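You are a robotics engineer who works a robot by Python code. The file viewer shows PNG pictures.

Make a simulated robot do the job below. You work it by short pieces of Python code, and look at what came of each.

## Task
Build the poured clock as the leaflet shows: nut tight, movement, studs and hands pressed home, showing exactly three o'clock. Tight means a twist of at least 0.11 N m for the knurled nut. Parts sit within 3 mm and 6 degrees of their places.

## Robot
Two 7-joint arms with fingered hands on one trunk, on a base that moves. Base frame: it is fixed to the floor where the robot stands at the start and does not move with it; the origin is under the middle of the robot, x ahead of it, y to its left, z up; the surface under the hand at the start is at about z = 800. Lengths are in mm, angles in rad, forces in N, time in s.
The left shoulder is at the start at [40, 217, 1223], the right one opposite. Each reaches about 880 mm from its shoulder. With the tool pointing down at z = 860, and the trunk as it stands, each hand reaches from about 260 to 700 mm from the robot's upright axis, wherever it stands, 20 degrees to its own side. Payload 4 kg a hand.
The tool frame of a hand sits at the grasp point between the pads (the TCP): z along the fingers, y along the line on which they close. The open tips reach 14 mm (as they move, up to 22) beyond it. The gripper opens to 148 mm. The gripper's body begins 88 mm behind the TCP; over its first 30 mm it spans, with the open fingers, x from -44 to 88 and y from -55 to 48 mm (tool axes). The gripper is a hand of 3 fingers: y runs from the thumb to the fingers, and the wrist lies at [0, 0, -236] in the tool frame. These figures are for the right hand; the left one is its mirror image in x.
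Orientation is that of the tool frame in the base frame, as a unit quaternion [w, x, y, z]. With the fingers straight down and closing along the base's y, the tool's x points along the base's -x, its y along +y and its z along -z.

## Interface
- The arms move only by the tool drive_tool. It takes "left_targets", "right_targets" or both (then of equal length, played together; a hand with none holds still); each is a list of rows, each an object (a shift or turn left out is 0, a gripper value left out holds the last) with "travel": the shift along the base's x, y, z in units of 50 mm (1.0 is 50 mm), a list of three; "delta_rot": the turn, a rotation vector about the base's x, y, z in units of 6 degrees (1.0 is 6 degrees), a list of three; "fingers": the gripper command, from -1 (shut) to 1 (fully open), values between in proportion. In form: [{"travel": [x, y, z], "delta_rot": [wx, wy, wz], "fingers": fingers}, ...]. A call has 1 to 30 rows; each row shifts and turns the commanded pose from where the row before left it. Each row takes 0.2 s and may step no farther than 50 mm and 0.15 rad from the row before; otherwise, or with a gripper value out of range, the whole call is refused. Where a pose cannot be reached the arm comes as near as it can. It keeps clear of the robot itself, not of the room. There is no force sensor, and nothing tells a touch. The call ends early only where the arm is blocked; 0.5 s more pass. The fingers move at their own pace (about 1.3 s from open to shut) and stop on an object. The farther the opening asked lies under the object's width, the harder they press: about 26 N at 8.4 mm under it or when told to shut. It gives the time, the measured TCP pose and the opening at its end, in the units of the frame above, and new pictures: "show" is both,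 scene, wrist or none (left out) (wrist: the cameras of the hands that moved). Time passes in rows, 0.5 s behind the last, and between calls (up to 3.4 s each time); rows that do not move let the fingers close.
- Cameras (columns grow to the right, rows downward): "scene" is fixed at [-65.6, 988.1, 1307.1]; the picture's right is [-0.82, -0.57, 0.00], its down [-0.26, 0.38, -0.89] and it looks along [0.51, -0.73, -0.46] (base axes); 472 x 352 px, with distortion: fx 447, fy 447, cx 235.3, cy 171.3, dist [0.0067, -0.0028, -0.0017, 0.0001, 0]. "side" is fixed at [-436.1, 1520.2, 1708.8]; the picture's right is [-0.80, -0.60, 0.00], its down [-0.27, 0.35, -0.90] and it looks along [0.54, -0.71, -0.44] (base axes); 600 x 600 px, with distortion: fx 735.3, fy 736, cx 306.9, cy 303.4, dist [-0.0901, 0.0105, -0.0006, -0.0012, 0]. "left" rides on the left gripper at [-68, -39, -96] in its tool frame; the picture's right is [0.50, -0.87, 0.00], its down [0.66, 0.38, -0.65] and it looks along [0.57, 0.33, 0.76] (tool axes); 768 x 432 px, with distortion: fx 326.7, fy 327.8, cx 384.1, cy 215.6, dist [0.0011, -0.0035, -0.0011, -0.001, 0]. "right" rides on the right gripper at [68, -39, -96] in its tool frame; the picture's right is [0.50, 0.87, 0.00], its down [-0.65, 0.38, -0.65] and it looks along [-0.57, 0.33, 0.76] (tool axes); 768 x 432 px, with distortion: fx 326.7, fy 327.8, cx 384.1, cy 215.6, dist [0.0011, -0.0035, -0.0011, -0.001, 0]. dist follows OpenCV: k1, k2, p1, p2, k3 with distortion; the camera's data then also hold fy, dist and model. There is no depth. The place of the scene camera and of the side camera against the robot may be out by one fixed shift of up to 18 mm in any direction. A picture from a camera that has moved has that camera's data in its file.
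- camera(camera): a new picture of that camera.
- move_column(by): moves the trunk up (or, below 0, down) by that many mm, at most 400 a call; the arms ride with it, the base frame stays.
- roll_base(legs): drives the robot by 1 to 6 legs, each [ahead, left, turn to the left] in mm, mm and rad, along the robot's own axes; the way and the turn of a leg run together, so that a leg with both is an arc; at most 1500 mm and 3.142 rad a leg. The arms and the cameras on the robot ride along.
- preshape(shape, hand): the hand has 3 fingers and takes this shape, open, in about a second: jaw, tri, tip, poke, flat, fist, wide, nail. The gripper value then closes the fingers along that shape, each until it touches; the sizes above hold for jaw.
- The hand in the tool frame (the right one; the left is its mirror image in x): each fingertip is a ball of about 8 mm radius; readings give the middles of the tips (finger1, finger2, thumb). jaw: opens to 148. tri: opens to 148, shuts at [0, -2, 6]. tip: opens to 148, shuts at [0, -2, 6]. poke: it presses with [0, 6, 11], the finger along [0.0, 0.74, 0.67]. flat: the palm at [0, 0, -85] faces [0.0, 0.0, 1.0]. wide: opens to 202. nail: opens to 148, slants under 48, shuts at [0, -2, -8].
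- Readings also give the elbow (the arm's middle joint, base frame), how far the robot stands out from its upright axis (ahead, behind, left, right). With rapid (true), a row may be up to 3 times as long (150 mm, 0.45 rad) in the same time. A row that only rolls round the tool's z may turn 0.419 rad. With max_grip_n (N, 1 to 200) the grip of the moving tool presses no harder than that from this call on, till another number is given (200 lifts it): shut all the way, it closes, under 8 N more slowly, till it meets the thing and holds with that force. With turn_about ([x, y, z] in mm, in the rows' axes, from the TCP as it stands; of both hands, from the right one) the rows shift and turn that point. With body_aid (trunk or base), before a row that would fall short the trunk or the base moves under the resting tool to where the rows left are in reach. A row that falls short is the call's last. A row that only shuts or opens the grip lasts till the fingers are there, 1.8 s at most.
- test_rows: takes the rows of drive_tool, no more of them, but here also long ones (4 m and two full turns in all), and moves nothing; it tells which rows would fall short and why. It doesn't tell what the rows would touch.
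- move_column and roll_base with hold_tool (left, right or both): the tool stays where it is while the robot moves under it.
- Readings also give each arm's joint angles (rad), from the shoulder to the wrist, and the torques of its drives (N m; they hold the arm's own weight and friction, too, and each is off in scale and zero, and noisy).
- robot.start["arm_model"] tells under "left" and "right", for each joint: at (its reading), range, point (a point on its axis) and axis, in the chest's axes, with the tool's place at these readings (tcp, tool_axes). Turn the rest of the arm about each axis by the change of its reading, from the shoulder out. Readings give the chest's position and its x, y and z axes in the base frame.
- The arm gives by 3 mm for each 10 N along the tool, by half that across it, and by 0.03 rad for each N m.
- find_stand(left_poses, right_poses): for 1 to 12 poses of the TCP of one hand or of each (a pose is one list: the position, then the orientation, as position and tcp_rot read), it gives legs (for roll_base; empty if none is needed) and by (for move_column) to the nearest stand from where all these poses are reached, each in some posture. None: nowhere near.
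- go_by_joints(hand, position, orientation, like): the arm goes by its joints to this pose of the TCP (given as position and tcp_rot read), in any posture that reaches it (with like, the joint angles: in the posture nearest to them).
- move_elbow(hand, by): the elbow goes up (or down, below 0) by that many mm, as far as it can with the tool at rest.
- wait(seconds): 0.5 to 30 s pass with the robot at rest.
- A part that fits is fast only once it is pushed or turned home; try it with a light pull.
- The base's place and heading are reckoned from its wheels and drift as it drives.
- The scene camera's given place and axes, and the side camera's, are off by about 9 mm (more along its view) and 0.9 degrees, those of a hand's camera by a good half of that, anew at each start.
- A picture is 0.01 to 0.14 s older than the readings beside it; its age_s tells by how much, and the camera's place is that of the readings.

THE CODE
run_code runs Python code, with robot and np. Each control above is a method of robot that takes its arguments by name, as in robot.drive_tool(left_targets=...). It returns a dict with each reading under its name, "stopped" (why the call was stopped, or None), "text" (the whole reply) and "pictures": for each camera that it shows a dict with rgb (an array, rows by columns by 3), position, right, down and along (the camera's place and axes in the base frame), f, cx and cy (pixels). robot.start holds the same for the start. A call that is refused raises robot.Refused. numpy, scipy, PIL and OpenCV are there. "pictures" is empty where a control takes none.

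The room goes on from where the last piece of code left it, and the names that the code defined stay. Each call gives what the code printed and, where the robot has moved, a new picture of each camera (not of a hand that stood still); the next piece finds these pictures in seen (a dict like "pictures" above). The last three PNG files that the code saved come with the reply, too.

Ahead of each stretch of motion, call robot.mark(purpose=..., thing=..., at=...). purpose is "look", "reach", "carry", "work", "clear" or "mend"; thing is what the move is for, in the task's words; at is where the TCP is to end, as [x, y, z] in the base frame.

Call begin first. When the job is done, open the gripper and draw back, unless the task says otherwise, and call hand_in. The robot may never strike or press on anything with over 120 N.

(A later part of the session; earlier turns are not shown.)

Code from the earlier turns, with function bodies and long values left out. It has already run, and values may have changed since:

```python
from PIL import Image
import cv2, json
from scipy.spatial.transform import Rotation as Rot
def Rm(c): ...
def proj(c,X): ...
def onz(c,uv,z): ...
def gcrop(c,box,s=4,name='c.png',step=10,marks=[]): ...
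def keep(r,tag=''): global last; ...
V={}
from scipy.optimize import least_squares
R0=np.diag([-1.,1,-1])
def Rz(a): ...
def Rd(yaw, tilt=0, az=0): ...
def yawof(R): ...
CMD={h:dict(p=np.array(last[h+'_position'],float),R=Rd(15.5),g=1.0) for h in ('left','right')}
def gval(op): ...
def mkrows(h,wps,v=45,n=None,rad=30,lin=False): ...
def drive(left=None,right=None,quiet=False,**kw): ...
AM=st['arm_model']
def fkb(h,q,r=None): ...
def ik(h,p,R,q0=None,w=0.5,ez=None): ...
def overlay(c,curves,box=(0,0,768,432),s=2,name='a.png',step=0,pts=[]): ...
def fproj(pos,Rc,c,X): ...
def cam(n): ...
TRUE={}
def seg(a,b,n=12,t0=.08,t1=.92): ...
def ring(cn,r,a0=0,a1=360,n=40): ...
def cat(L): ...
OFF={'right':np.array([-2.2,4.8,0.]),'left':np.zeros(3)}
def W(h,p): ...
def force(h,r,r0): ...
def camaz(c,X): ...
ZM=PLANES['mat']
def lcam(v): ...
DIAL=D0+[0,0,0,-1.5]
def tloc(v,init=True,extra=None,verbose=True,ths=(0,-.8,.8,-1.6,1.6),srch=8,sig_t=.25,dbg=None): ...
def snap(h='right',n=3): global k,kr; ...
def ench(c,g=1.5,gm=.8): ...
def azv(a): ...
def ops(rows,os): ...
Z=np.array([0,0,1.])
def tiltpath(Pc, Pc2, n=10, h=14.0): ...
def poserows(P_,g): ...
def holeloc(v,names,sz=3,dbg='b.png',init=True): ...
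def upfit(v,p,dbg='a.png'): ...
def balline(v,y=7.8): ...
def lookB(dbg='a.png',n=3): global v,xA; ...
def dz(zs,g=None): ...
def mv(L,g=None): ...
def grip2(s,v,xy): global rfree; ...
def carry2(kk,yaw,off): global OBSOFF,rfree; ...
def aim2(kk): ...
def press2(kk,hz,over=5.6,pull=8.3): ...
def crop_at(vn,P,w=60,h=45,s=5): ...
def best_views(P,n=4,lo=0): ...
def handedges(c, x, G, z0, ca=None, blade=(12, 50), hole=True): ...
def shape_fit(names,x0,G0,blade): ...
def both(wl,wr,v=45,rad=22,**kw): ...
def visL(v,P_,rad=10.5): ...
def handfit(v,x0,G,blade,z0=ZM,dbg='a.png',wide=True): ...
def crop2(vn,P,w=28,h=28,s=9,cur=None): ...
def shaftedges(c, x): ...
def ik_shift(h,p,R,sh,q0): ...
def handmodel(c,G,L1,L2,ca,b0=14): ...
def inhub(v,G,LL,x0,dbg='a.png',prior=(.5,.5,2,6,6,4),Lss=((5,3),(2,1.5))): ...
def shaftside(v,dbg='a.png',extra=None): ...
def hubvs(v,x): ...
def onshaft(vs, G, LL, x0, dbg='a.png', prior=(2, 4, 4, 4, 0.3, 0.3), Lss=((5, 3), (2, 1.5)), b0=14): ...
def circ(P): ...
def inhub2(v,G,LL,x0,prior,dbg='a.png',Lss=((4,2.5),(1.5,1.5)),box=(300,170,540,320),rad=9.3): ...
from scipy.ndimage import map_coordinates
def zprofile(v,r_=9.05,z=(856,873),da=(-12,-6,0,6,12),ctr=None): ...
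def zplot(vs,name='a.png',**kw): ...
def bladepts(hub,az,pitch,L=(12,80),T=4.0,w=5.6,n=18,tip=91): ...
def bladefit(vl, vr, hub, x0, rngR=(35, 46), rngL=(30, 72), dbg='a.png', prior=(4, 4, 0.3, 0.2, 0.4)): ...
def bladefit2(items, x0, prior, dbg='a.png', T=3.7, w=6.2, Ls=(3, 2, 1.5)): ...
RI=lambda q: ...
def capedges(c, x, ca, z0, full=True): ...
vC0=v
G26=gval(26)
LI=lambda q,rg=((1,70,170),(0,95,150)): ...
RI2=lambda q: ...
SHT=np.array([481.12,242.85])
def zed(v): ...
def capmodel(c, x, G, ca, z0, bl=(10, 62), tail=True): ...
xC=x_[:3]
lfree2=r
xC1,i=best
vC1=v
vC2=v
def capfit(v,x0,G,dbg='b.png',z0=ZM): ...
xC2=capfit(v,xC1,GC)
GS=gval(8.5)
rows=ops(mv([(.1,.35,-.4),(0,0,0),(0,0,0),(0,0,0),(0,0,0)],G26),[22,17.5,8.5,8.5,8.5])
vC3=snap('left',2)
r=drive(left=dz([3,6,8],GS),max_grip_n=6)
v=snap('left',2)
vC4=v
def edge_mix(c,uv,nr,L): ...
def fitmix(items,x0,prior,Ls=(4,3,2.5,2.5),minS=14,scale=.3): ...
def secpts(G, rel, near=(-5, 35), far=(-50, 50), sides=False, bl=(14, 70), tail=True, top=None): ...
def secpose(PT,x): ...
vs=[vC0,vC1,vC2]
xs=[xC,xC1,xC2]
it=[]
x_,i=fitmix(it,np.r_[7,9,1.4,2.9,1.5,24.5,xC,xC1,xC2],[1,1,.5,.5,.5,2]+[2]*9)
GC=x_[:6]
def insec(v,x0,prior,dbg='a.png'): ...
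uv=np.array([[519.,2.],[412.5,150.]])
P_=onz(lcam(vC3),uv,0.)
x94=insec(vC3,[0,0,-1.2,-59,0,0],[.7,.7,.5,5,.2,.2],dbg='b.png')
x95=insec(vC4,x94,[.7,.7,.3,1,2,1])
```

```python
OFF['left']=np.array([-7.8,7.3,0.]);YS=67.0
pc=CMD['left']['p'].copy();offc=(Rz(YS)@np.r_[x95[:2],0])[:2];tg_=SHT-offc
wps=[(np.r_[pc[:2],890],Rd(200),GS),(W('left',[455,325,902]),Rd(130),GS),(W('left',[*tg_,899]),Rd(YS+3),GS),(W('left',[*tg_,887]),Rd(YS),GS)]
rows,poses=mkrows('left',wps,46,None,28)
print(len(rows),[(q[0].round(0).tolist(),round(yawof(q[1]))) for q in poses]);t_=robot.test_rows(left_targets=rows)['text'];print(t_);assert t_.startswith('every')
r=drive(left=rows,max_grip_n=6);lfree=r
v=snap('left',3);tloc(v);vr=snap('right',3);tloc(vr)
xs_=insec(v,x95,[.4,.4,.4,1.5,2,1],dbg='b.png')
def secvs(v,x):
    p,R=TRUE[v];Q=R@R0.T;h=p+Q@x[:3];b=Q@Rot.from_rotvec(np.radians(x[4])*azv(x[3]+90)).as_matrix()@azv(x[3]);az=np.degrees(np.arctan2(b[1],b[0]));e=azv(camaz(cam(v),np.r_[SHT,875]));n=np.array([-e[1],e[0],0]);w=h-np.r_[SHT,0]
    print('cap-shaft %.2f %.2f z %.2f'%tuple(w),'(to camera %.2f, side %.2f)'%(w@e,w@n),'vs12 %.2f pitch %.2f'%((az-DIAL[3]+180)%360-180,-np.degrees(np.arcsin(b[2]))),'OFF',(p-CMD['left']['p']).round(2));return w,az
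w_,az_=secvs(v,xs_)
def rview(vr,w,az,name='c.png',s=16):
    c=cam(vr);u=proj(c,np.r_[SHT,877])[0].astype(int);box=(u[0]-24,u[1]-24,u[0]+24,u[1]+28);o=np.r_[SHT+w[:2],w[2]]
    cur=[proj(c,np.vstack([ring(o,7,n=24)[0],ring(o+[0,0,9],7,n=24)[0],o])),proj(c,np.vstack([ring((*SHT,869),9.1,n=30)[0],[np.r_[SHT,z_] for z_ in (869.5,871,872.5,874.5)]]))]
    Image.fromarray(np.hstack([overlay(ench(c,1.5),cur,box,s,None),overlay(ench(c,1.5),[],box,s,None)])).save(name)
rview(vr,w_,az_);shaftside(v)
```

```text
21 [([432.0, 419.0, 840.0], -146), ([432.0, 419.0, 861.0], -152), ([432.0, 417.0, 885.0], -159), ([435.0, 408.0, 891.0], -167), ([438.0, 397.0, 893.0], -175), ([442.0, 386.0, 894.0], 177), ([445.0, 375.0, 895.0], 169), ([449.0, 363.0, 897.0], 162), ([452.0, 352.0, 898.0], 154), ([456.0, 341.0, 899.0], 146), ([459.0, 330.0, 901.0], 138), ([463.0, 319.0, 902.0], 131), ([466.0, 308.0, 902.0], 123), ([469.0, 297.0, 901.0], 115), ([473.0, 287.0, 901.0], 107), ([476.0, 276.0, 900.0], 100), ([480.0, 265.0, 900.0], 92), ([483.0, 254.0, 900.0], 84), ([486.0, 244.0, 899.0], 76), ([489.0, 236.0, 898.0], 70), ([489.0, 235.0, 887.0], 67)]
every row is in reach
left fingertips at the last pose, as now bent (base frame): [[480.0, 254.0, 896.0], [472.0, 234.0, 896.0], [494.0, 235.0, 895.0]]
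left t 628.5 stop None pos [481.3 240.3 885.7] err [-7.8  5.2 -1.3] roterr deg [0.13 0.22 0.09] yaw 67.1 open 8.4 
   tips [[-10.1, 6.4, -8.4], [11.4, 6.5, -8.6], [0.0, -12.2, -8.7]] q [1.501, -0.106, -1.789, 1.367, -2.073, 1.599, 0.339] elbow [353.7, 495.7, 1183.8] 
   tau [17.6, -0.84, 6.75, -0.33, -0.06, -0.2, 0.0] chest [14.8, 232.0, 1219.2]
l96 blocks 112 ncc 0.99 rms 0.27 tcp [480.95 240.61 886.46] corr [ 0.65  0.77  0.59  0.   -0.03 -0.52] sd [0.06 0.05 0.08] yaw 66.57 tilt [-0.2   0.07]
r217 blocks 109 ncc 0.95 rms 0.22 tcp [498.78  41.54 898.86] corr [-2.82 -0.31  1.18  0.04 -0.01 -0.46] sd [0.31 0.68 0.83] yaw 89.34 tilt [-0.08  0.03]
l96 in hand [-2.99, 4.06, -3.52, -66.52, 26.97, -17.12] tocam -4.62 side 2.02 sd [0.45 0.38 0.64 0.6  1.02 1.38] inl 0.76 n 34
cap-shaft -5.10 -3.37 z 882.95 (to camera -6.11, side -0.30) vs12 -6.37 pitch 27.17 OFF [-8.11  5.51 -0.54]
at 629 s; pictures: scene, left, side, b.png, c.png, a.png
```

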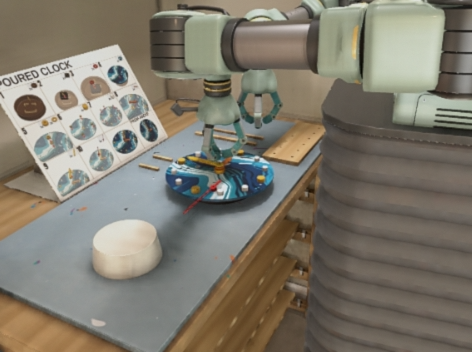

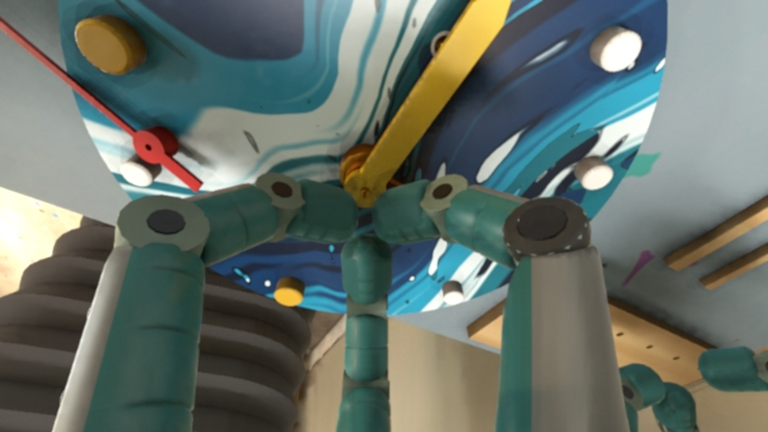

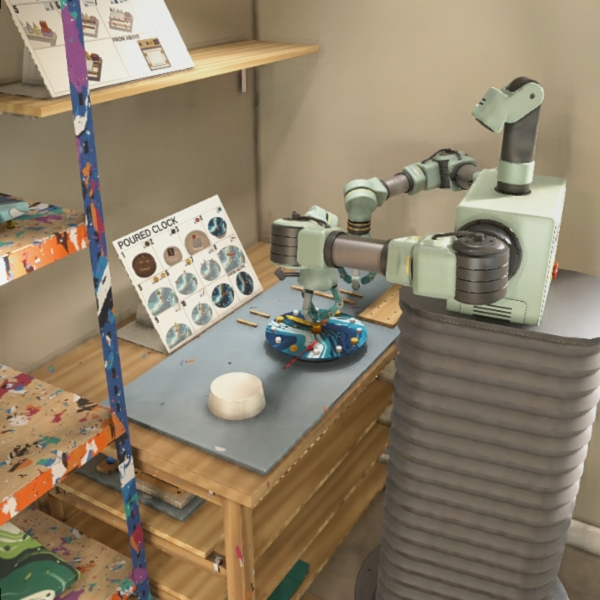

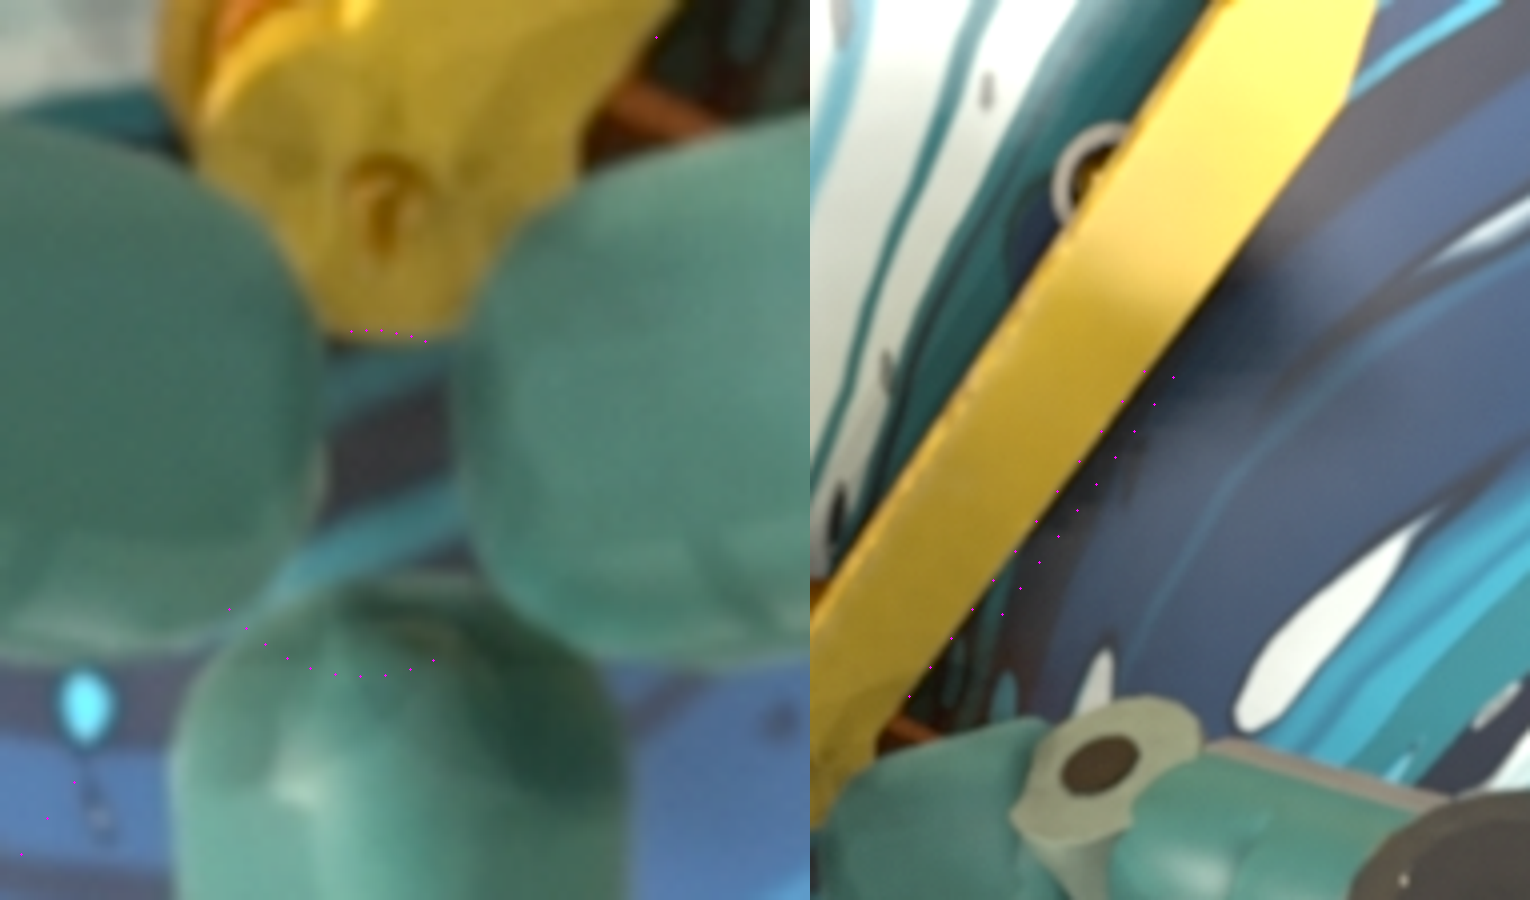

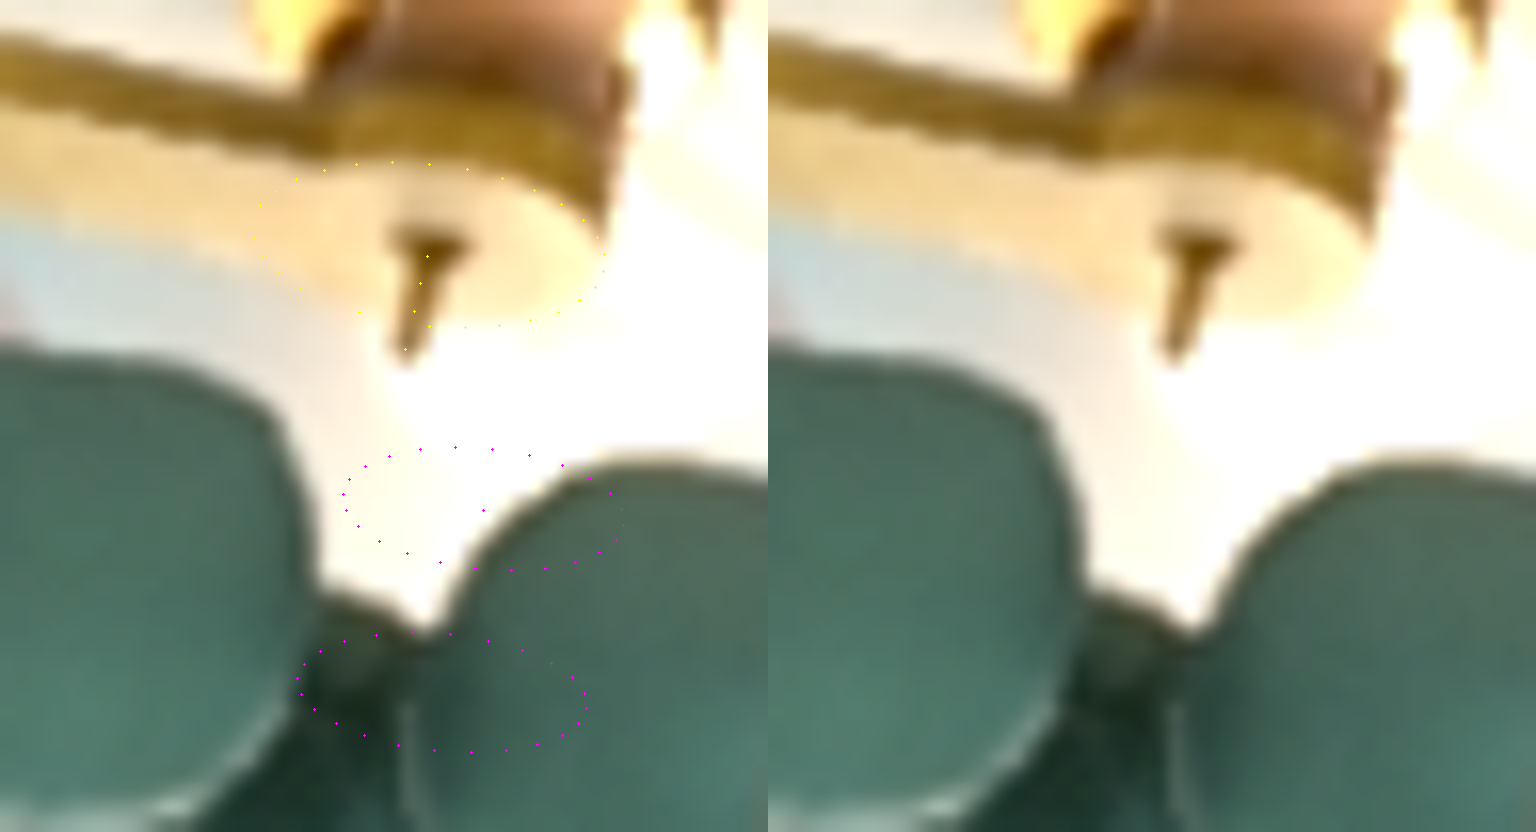

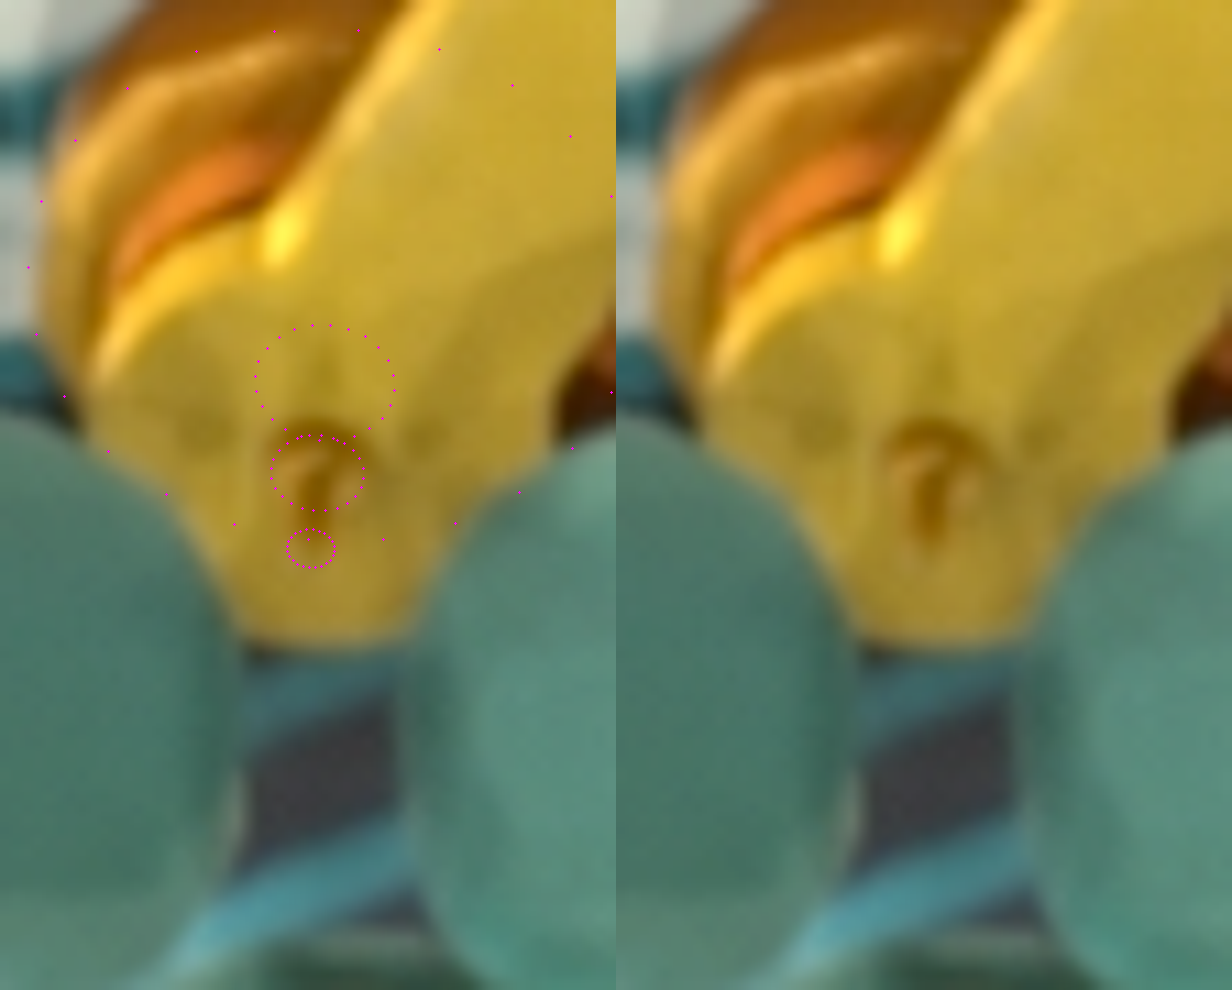

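```python
v0=v;v=snap('left',6);tloc(v);vr=snap('right',4);tloc(vr)
print(np.abs(V[v]['rgb'][:200,:220].astype(float)-V[v0]['rgb'][:200,:220]).mean())
gcrop(ench(cam(v),1.5),(0,0,230,210),5,'a.png',10)
def avgcam(name,n):
    ps=[robot.camera(camera=name)['pictures'][name] for _ in range(n)];c=dict(ps[0]);c['rgb']=np.mean([p['rgb'] for p in ps],0).round().astype(np.uint8);return c
s1=avgcam('scene',4);s2=avgcam('side',4)
Image.fromarray(np.hstack([gcrop(s1,(160,150,260,230),8,None,0),gcrop(s2,(260,310,350,390),8,None,0)])).save('b.png')
c=cam(vr);Image.fromarray(V[vr]['rgb']).resize((1536,864),Image.BICUBIC).save('c.png')
c=cam(v)
for z_ in (848.2,853,857.2): print(z_,onz(c,np.array([[148.5,147],[198,186],[0,22]]),z_).round(1).tolist())
```

```text
l97 blocks 112 ncc 0.99 rms 0.27 tcp [480.95 240.61 886.46] corr [ 0.65  0.77  0.58  0.   -0.03 -0.52] sd [0.06 0.05 0.08] yaw 66.57 tilt [-0.2   0.07]
r218 blocks 109 ncc 0.94 rms 0.22 tcp [498.78  41.53 898.87] corr [-2.82 -0.33  1.19  0.03 -0.01 -0.46] sd [0.31 0.68 0.83] yaw 89.34 tilt [-0.08  0.03]
1.5580606060606061
848.2 [[428.7, 328.0, 848.2], [420.2, 303.3, 848.2], [450.3, 382.9, 848.2]]
853 [[433.1, 326.5, 853.0], [425.0, 302.6, 853.0], [453.9, 379.4, 853.0]]
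857.2 [[437.0, 325.2, 857.2], [429.1, 302.1, 857.2], [457.1, 376.3, 857.2]]
at 629 s; pictures: a.png, b.png, c.png
```

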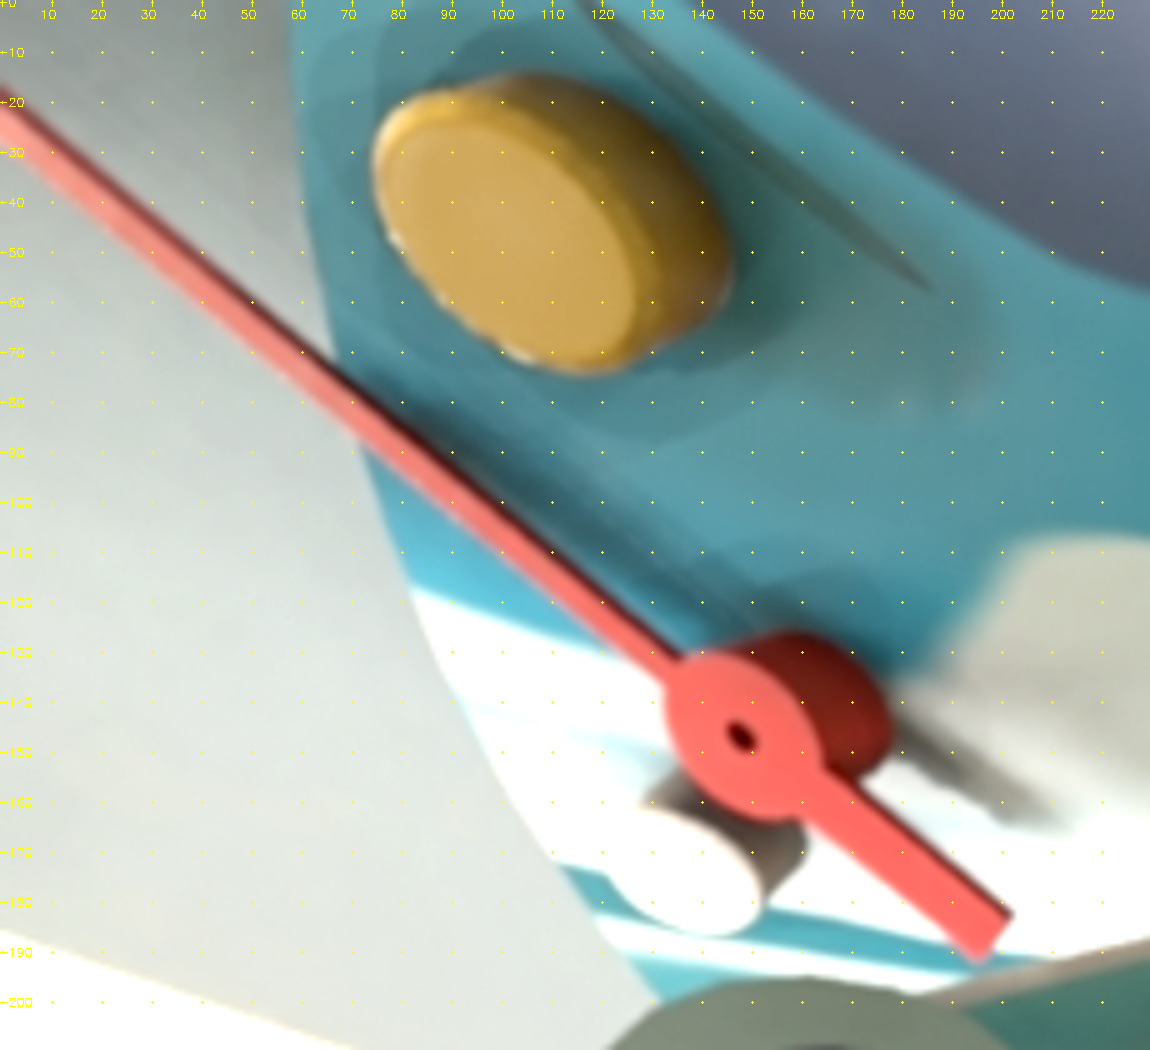

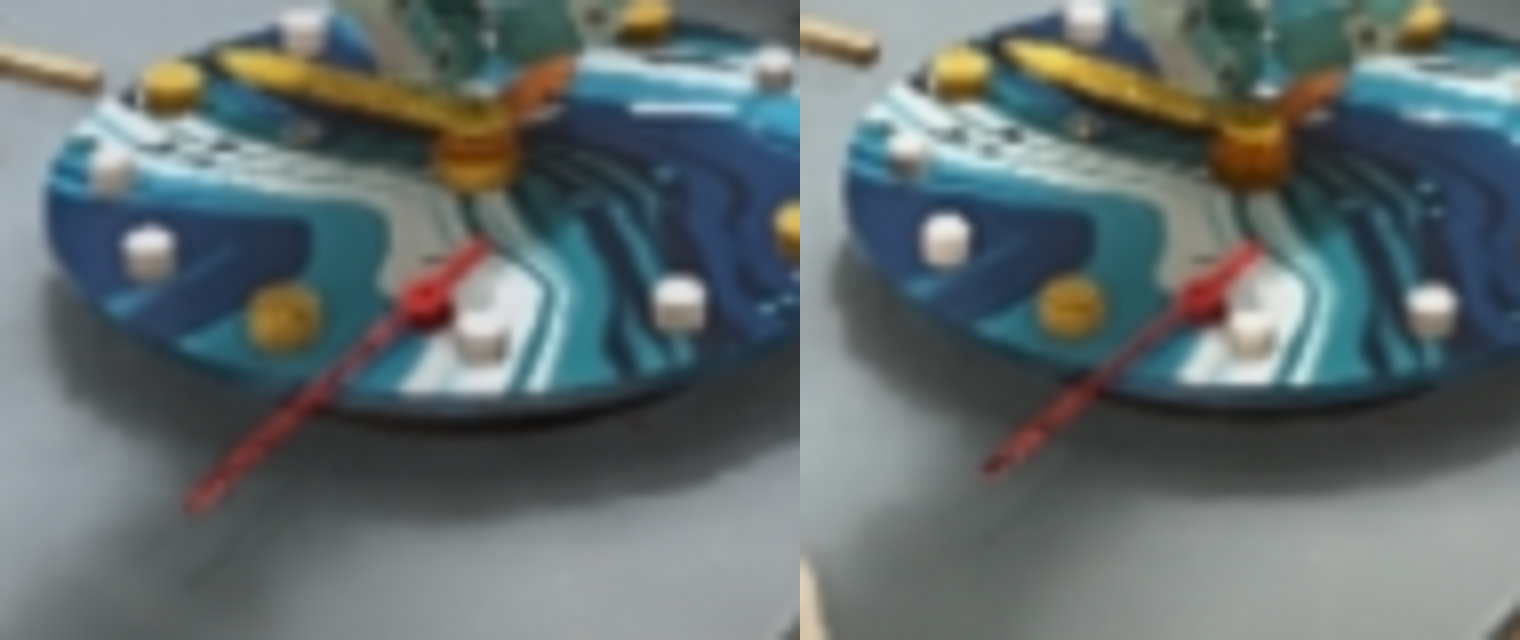

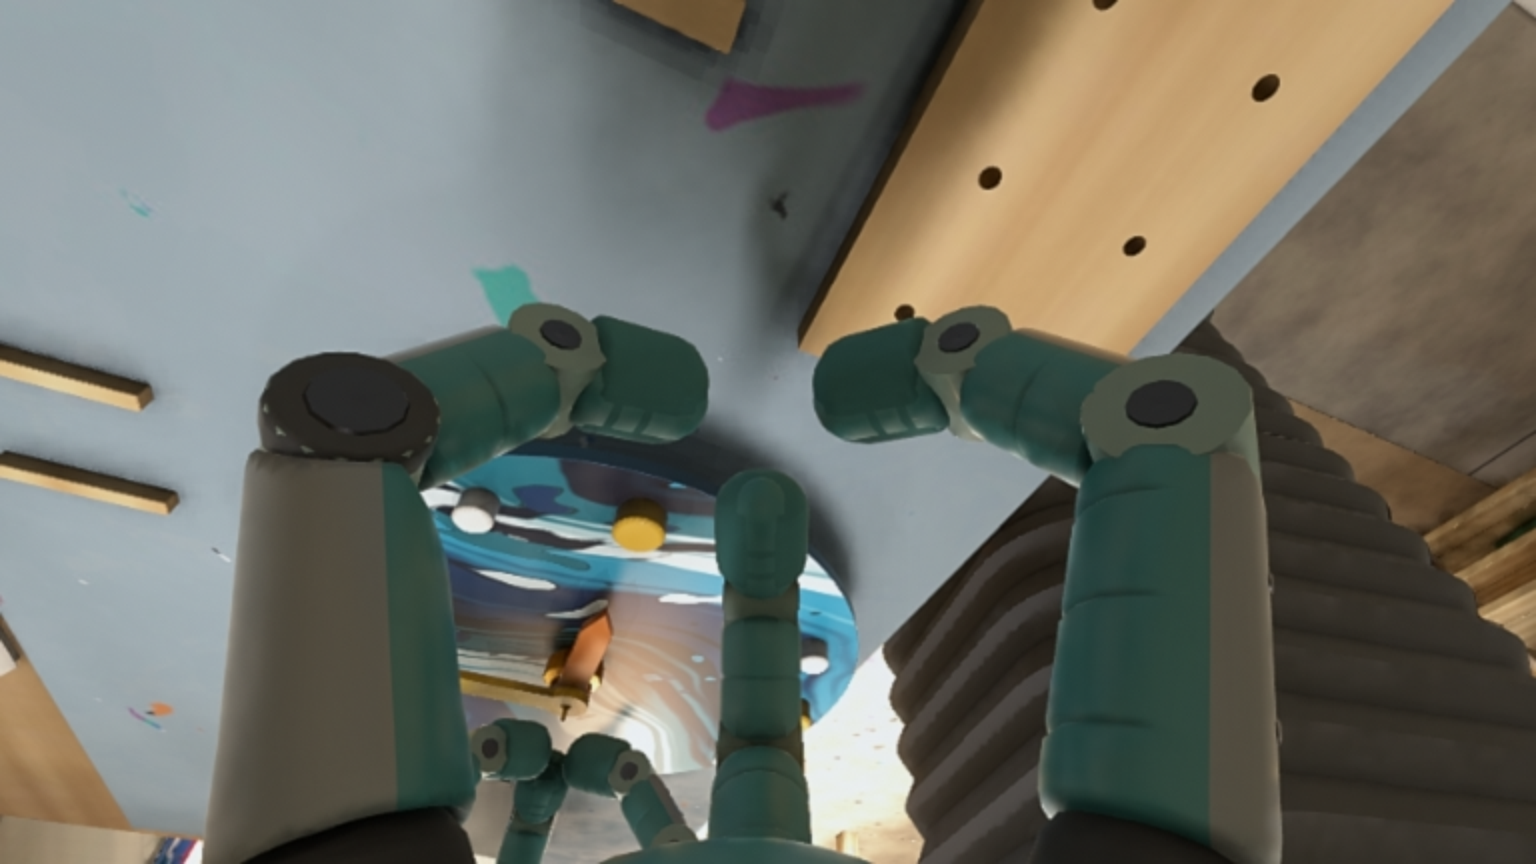

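```python
vD=v;c=cam(vD)
def secM(x): return Rot.from_rotvec(np.radians(x[4])*azv(x[3]+90)).as_matrix()@Rot.from_rotvec(np.radians(x[5])*azv(x[3])).as_matrix()@Rz(x[3])
def secgen(c,x0,G=None,bl=(12,58),tail=True,base=True):
    # silhouette edges of the second hand for any pose x: base centre, az, pitch (tip down +), roll
    G=GC if G is None else G;M_=secM(x0);e=M_.T@(np.array(c['position'])-x0[:3]);rel_=np.degrees(np.arctan2(e[1],e[0]));up=e[2]>4;L=[]
    def arc(z,a0,a1,n):
        p_,t_=ring((0,0,z),G[0],a0,a1,n);k_=(np.abs(p_[:,1])>4.2)|(z>3);return p_[k_],t_[k_]
    L+=[arc(0 if up else G[1],rel_-55,rel_+55,9),arc(G[1] if up else 0,rel_+125,rel_+235,9)]
    for sg in (1,-1): a=azv(rel_+sg*87)*G[0];L.append(seg(a+[0,0,3.5],a+[0,0,G[1]-1],3))
    sn=np.sign(e[1]);zn,zf=(0,G[4]) if up else (G[4],0)
    L+=[seg(np.array([bl[0],sn*G[2],zn]),np.array([bl[1],sn*G[2],zn]),14),seg(np.array([bl[0],-sn*G[2],zf]),np.array([bl[1],-sn*G[2],zf]),14)]
    if tail: L+=[seg(np.array([-G[5]+8,sn*G[3],zn]),np.array([-G[5]+1,sn*G[3],zn]),4),seg(np.array([-G[5]+8,-sn*G[3],zf]),np.array([-G[5]+1,-sn*G[3],zf]),4),seg(np.array([-G[5],1.8,zf if e[0]>0 else zn]),np.array([-G[5],-1.8,zf if e[0]>0 else zn]),3)]
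    P_,T_=cat(L);return P_,T_
def secat(PT,x): M_=secM(x);return PT[0]@M_.T+x[:3],PT[1]@M_.T
best=None
for pt in (8,11,14):
    zc=848.23+9.1*np.cos(np.radians(pt))+6.9*np.sin(np.radians(pt));h_=onz(c,np.array([147.8,146.8]),zc);t_=onz(c,np.array([0,21.5]),zc-1-55*np.sin(np.radians(pt)))
    x0=np.r_[h_,np.degrees(np.arctan2(*(t_-h_)[1::-1])),pt,180];PT=secgen(c,x0)
    x_,i=fitmix([(c,lambda x:secat(PT,x))],x0,[2,2,.15,4,3,2]);print(x_.round(2),i['sd'].round(2),'inl %.2f'%i['inl'])
    if best is None or i['inl']>best[1]['inl']: best=(x_,i)
xU,i=best;overlay(ench(c,1.2),[i['cur'][0][0]],(0,0,230,210),4.5,'a.png')
MU=secM(xU)
for s_ in (30,40,45,50,60,75,95): P_=xU[:3]+MU@[s_,0,2.25];print(s_,P_.round(1),'r %.1f'%np.linalg.norm(P_[:2]-DIAL[:2]))
rim=onz(c,np.array([[58.,20],[64,65],[72,89],[84,122],[110,170],[667,60]]),848.2);print(np.linalg.norm(rim[:,:2]-DIAL[:2],axis=1).round(1))
print([k_ for k_ in robot.start.keys()]);print(last['text'][:1500])
print([(q,round(V[q].get('opening',-1),1) if 'opening' in V[q] else None,np.round(V[q]['tips'][2],0).tolist()) for q in V if q[0] in 'rl' and 'tips' in V[q] and V[q]['tips'][2][2]>0][:90])
```

```text
[437.54 324.99 858.29  82.27  13.07 181.11] [0.17 0.06 0.18 0.63 0.6  0.82] inl 0.92
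[437.76 324.96 858.52  82.36  13.16 180.82] [0.15 0.06 0.15 0.58 0.55 0.78] inl 0.92
[437.99 324.91 858.75  82.67  13.46 180.77] [0.15 0.06 0.15 0.6  0.57 0.82] inl 0.90
30 [441.4 353.4 849.3] r 118.2
40 [442.7 363.1 847.1] r 126.9
45 [443.3 367.9 845.9] r 131.3
50 [444.  372.8 844.8] r 135.8
60 [445.3 382.4 842.5] r 144.8
75 [447.3 396.9 839.1] r 158.4
95 [449.9 416.2 834.6] r 176.8
[124.9 125.1 124.5 124.6 124.6 125.8]
['stopped', 'text', 't', 'left_position', 'left_tcp_rot', 'left_opening', 'left_shape', 'left_fingertips', 'left_joint angles', 'left_joint torques', 'left_elbow', 'right_position', 'right_tcp_rot', 'right_opening', 'right_shape', 'right_fingertips', 'right_joint angles', 'right_joint torques', 'right_elbow', 'trunk travel left (down, up)', 'robot x, y, heading', 'stands out', 'chest position', 'chest axes', 'pictures', 'arm_model']
t: 628.5
left_position: [481.3, 240.3, 885.7]
left_tcp_rot: [-0.001, -0.553, 0.834, 0.002]
left_opening: 8.4
left_shape: nail
left_fingertips: [[-10.1, 6.4, -8.4], [11.4, 6.5, -8.6], [0.0, -12.2, -8.7]]
left_joint angles: [1.501, -0.106, -1.789, 1.367, -2.073, 1.599, 0.339]
left_joint torques: [17.6, -0.84, 6.75, -0.33, -0.06, -0.2, 0.0]
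left_elbow: [353.7, 495.7, 1183.8]
right_position: [502.3, 41.2, 897.6]
right_tcp_rot: [-0.001, -0.706, 0.709, 0.0]
right_opening: 24.2
right_shape: nail
right_fingertips: [[17.5, 9.7, -7.9], [-17.8, 10.2, -8.4], [0.0, -19.7, -8.4]]
right_joint angles: [1.391, 1.077, -1.607, 2.028, -2.276, 1.737, 0.705]
right_joint torques: [12.25, 1.06, 6.77, 0.5, 0.02, -0.09, 0.23]
right_elbow: [374.1, -195.0, 1183.4]
left joints allow a turn about the tool's z of: [3.316, -2.967]
trunk travel left (down, up): [-392.0, 114.0]
robot x, y, heading: [10.9, 246.1, 0.27]
stands out: [559.0, 276.0, 276.0, 607.0]
chest position: [14.8, 232.0, 1219.2]
chest axes: [[0.9637, 0.2671, -0.0042], [-0.267, 0.9636, 0.013], [0.0075, -0.0114, 0.9999]]
[('l0', None, [-0.0, -81.0, 6.0]), ('r0', None, [1.0, -82.0, 6.0]), ('r1', None, [1.0, -82.0, 6.0]), ('l1', None, [-0.0, -81.0, 6.0]), ('r2', None, [1.0, -82.0, 6.0]), ('r3', None, [-0.0, -38.0, 5.0]), ('r5', None, [-1.0, -25.0, 6.0]), ('r6', None, [-1.0, -25.0, 6.0]), ('r7', None, [1.0, -37.0, 6.0]), ('r8', None, [-0.0, -33.0, 6.0]), ('r9', None, [-0.0, -13.0, 5.0]), ('r10', None, [-0.0, -13.0, 5.0]), ('r11', None, [-0.0, -13.0, 5.0]), ('r12', None, [-0.0, -13.0, 5.0]), ('r13', None, [1.0, -12.0, 4.0]), ('r14', None, [-1.0, -13.0, 5.0]), ('r15', None, [1.0, -81.0, 6.0]), ('r26', None, [-0.0, -56.0, 6.0]), ('l2', None, [-1.0, -56.0, 6.0]), ('r27', None, [-0.0, -56.0, 6.0]), ('l3', None, [-1.0, -56.0, 6.0]), ('r28', None, [-0.0, -56.0, 6.0]), ('l4', None, [-1.0, -56.0, 6.0]), ('r29', None, [0.0, -56.0, 6.0]), ('l5', None, [-1.0, -56.0, 6.0]), ('r30', None, [0.0, -56.0, 6.0]), ('l6', None, [-1.0, -56.0, 6.0]), ('r31', None, [0.0, -56.0, 6.0]), ('l7', None, [-1.0, -56.0, 6.0]), ('r32', None, [0.0, -56.0, 6.0]), ('l8', None, [-1.0, -56.0, 6.0]), ('r33', None,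 [0.0, -55.0, 7.0]), ('l9', None, [-1.0, -56.0, 6.0]), ('r142', None, [1.0, -82.0, 6.0]), ('r143', None, [0.0, -25.0, 5.0]), ('r144', None, [0.0, -25.0, 5.0]), ('r145', None, [-0.0, -27.0, 6.0]), ('r146', None, [-0.0, -27.0, 6.0]), ('r147', None, [-0.0, -27.0, 6.0]), ('r148', None, [0.0, -15.0, 6.0]), ('r149', None, [-1.0, -16.0, 6.0]), ('r150', None, [-1.0, -16.0, 6.0]), ('r151', None, [1.0, -26.0, 6.0]), ('r152', None, [0.0, -13.0, 5.0]), ('r153', None, [0.0, -21.0, 6.0]), ('r154', None, [0.0, -21.0, 6.0]), ('r155', None, [0.0, -21.0, 6.0]), ('r156', None, [-0.0, -7.0, 6.0]), ('r157', None, [-0.0, -7.0, 6.0]), ('r158', None, [-0.0, -26.0, 6.0]), ('r159', None, [-0.0, -6.0, 6.0]), ('r160', None, [-0.0, -22.0, 6.0]), ('r161', None, [-1.0, -12.0, 4.0]), ('r162', None, [-1.0, -24.0, 6.0]), ('r163', None, [0.0, -24.0, 6.0]), ('r164', None, [0.0, -24.0, 6.0]), ('r165', None, [-0.0, -24.0, 6.0]), ('r166', None, [-1.0, -16.0, 6.0]), ('r167', None, [-1.0, -16.0, 6.0]), ('r168', None, [-1.0, -16.0, 6.0]), ('r169', None, [0.0, -20.0, 6.0]), ('r170', None, [-1.0, -22.0, 6.0]), ('r171', None, [-1.0, -22.0, 6.0]), ('r172', None, [-1.0, -22.0, 6.0]), ('r173', None, [-1.0, -22.0, 6.0]), ('r174', None, [-0.0, -8.0, 7.0]), ('r175', None, [0.0, -25.0, 6.0]), ('r176', None, [-0.0, -25.0, 6.0])]
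at 629 s; pictures: a.png
```

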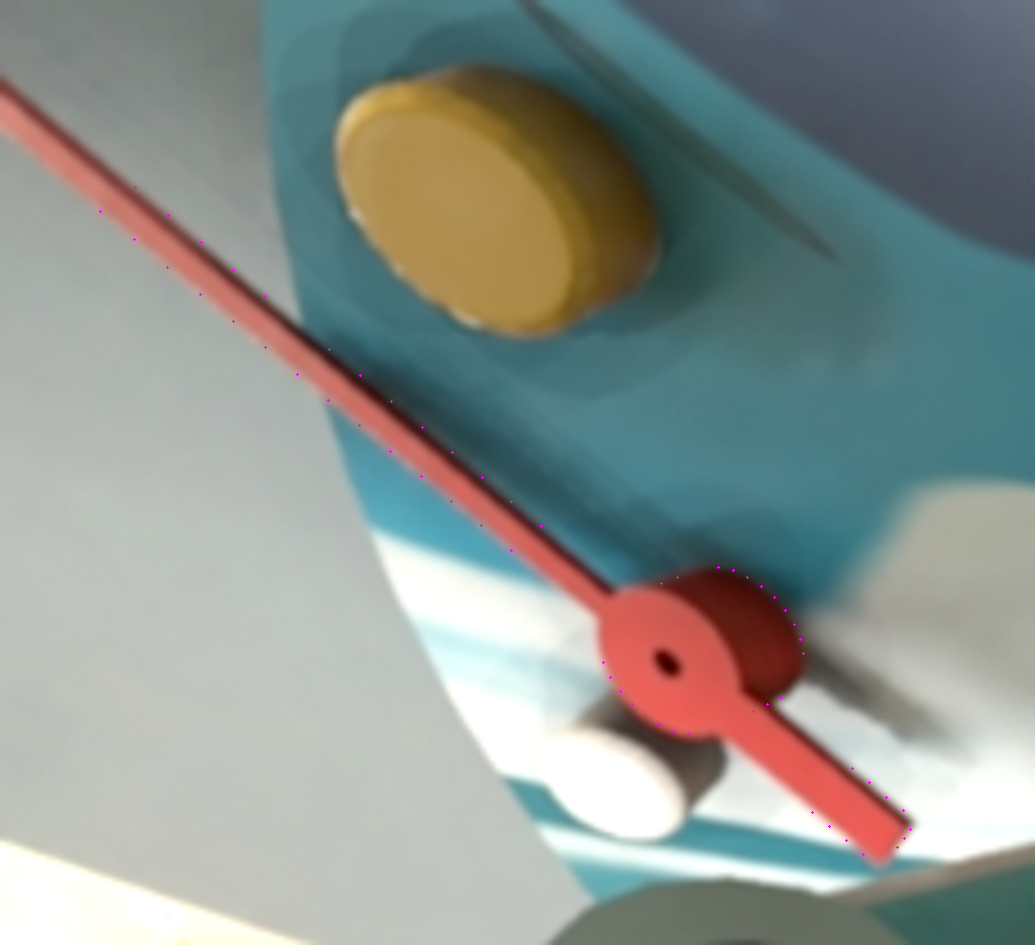

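```python
ims=[]
for q in ('r9','r156','r143','r174'):
    im=np.array(V[q]['rgb']).copy();cv2.putText(im,q+str(np.round(V[q]['tips'],0).tolist()),(5,20),0,.5,(255,255,0),1);ims.append(im)
Image.fromarray(np.vstack([np.hstack(ims[:2]),np.hstack(ims[2:])])).save('a.png')
print(AM['left']['range'])
import glob;print(len(glob.glob('*.png')),sorted(glob.glob('*.png'))[:40])
print([k_ for k_ in V if k_[0] not in 'rl'])
```

```text
[[-1.15192, 2.96706], [-0.40143, 2.56563], [-2.56563, 2.56563], [0.03491, 2.51327], [-2.86234, 2.86234], [-2.86234, 2.86234], [-3.00197, 3.00197]]
6 ['a.png', 'b.png', 'c.png', 'l16.png', 'r0.png', 'r15.png']
['sc0', 'sd0', 'sc1', 'sd1', 'sc2', 'sd2']
at 629 s; pictures: a.png
```

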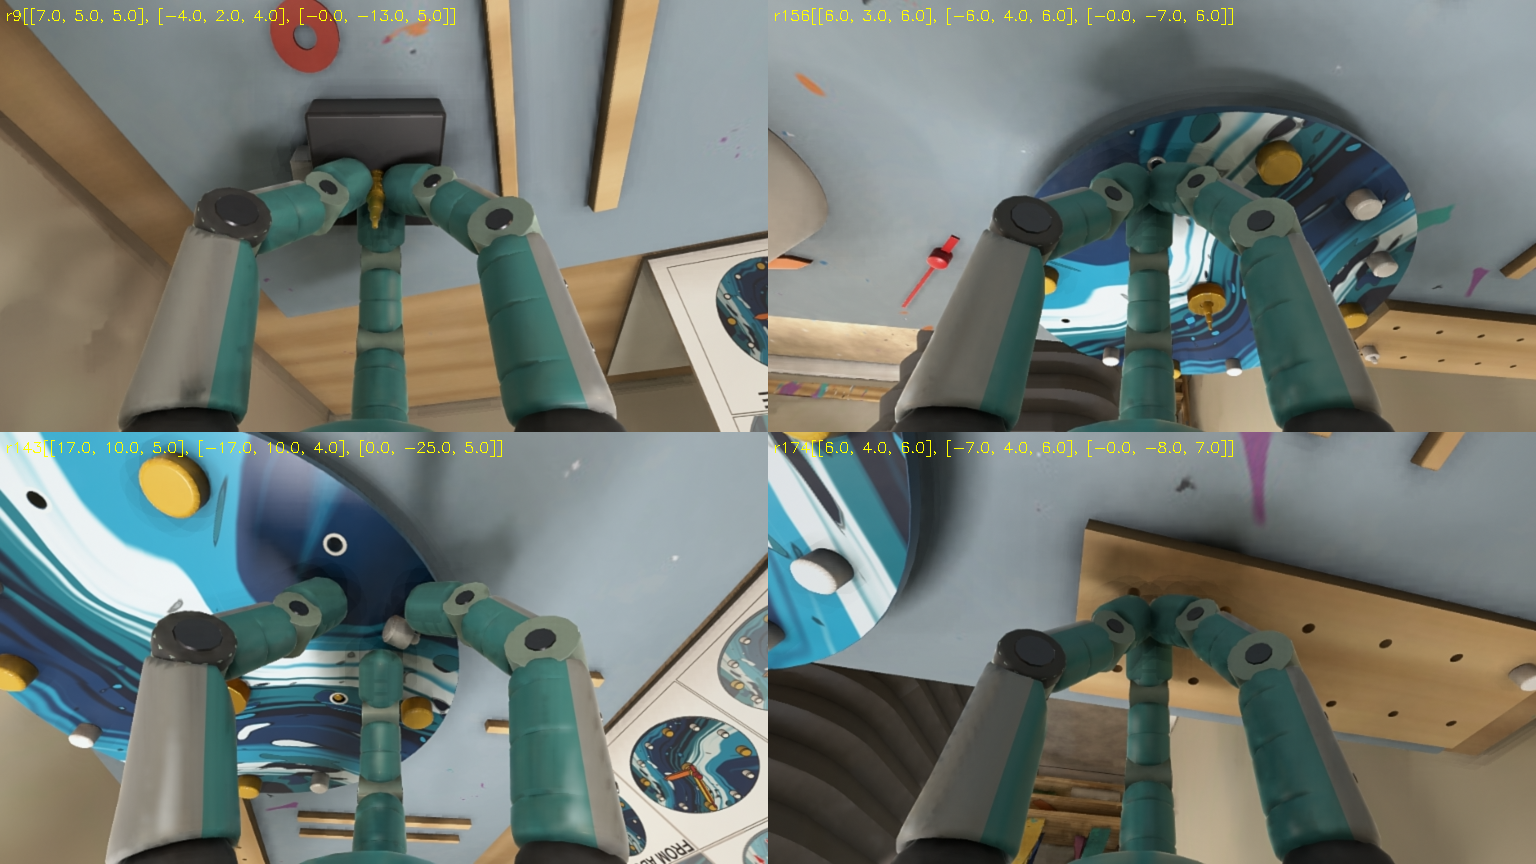

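```python
xU=np.array([437.7,325.0,858.45,81.8,12.5,180.]);MU=secM(xU)
def quat(R): q=Rot.from_matrix(R).as_quat();return [q[3],q[0],q[1],q[2]]
def pickpose(t,s=72):
    a=MU[:,0];dn=MU[:,2];f=np.cross(a,-dn);f*=np.sign(f[0]);z=np.sin(np.radians(t))*f+np.cos(np.radians(t))*dn;R=np.c_[a,np.cross(z,a),z]
    return xU[:3]+MU@[s,0,1.1]-R@[0,-3.8,5.5],R
TUB=np.array([461.9,552.7])
def layPose(azt,t,pitch=6,s=72,inn=24):
    # tool points to azimuth azt, blade to azt-90 ; returns pose with the cap's rim on the tub top
    b=azv(azt-90);a=np.cos(np.radians(pitch))*b+np.sin(np.radians(pitch))*Z;up=np.cross(a,azv(azt));up*=np.sign(up[2]);z=np.sin(np.radians(t))*azv(azt)-np.cos(np.radians(t))*up;R=np.c_[a,np.cross(z,a),z]
    cap=np.r_[TUB+(55-inn)*b[:2],857+5.6];return cap+a*s-R@[0,-3.8,5.5],R
ax_=np.array(last['robot x, y, heading'][:2]);q0=np.array(last['left_joint angles'])
def show(nm,p,R,q0):
    q,e_,el=ik('left',p,R,q0,w=.3);pts=fkb('left',q)[2];wr=p-236*R[:,2]
    print(nm,p.round(0),'z',R[:,2].round(2),'y',R[:,1].round(2),'q',q.round(2),'err %.1f'%e_,'elbow',el.round(0),'wrist',wr.round(0),'from axis %.0f'%np.linalg.norm(wr[:2]-ax_),robot.find_stand(left_poses=[list(p)+quat(R)])['text'].replace('\n',' | ')[:150]);return q
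for t in (40,52):
    p,R=pickpose(t);q=show('pick%d'%t,p,R,q0)
for azt in (-20,-35,-50):
    p,R=layPose(azt,84);show('lay%d'%azt,p,R,q+[0,0,0,0,0,0,-3.14*np.sign(q[6])])
```

```text
pick40 [447. 396. 848.] z [ 0.61 -0.26 -0.75] y [0.78 0.03 0.63] q [ 1.03  0.67 -1.53  2.08 -2.86  1.14 -2.24] err 29.3 elbow [ 189.  717. 1070.] wrist [ 303.  456. 1025.] from axis 360 legs: [] | by: 0.0
pick52 [446. 396. 848.] z [ 0.76 -0.24 -0.6 ] y [0.63 0.08 0.77] q [ 0.24  0.52 -0.63  2.07 -2.86  1.08 -3.  ] err 56.1 elbow [ 43. 640. 915.] wrist [266. 454. 990.] from axis 329 legs: [] | by: 0.0
lay-20 [421. 458. 867.] z [ 0.93 -0.35 -0.1 ] y [-0.13 -0.06 -0.99] q [-0.09  0.57 -0.51  2.01 -2.82  0.16  0.15] err 0.0 elbow [-62. 630. 909.] wrist [202. 541. 891.] from axis 351 legs: [] | by: 0.0
lay-35 [398. 472. 867.] z [ 0.81 -0.58 -0.1 ] y [-0.15 -0.03 -0.99] q [ 0.17  0.9  -0.89  1.91 -2.73 -0.21  0.49] err 0.0 elbow [-24. 730. 989.] wrist [207. 608. 891.] from axis 412 legs: [] | by: 0.0
lay-50 [379. 491. 867.] z [ 0.63 -0.77 -0.1 ] y [-0.15  0.01 -0.99] q [ 0.48  1.02 -1.23  1.74 -2.86 -0.62  0.94] err 0.0 elbow [  15.  767. 1042.] wrist [230. 672. 891.] from axis 480 legs: [] | by: 0.0
at 629 s; pictures: scene, side
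```

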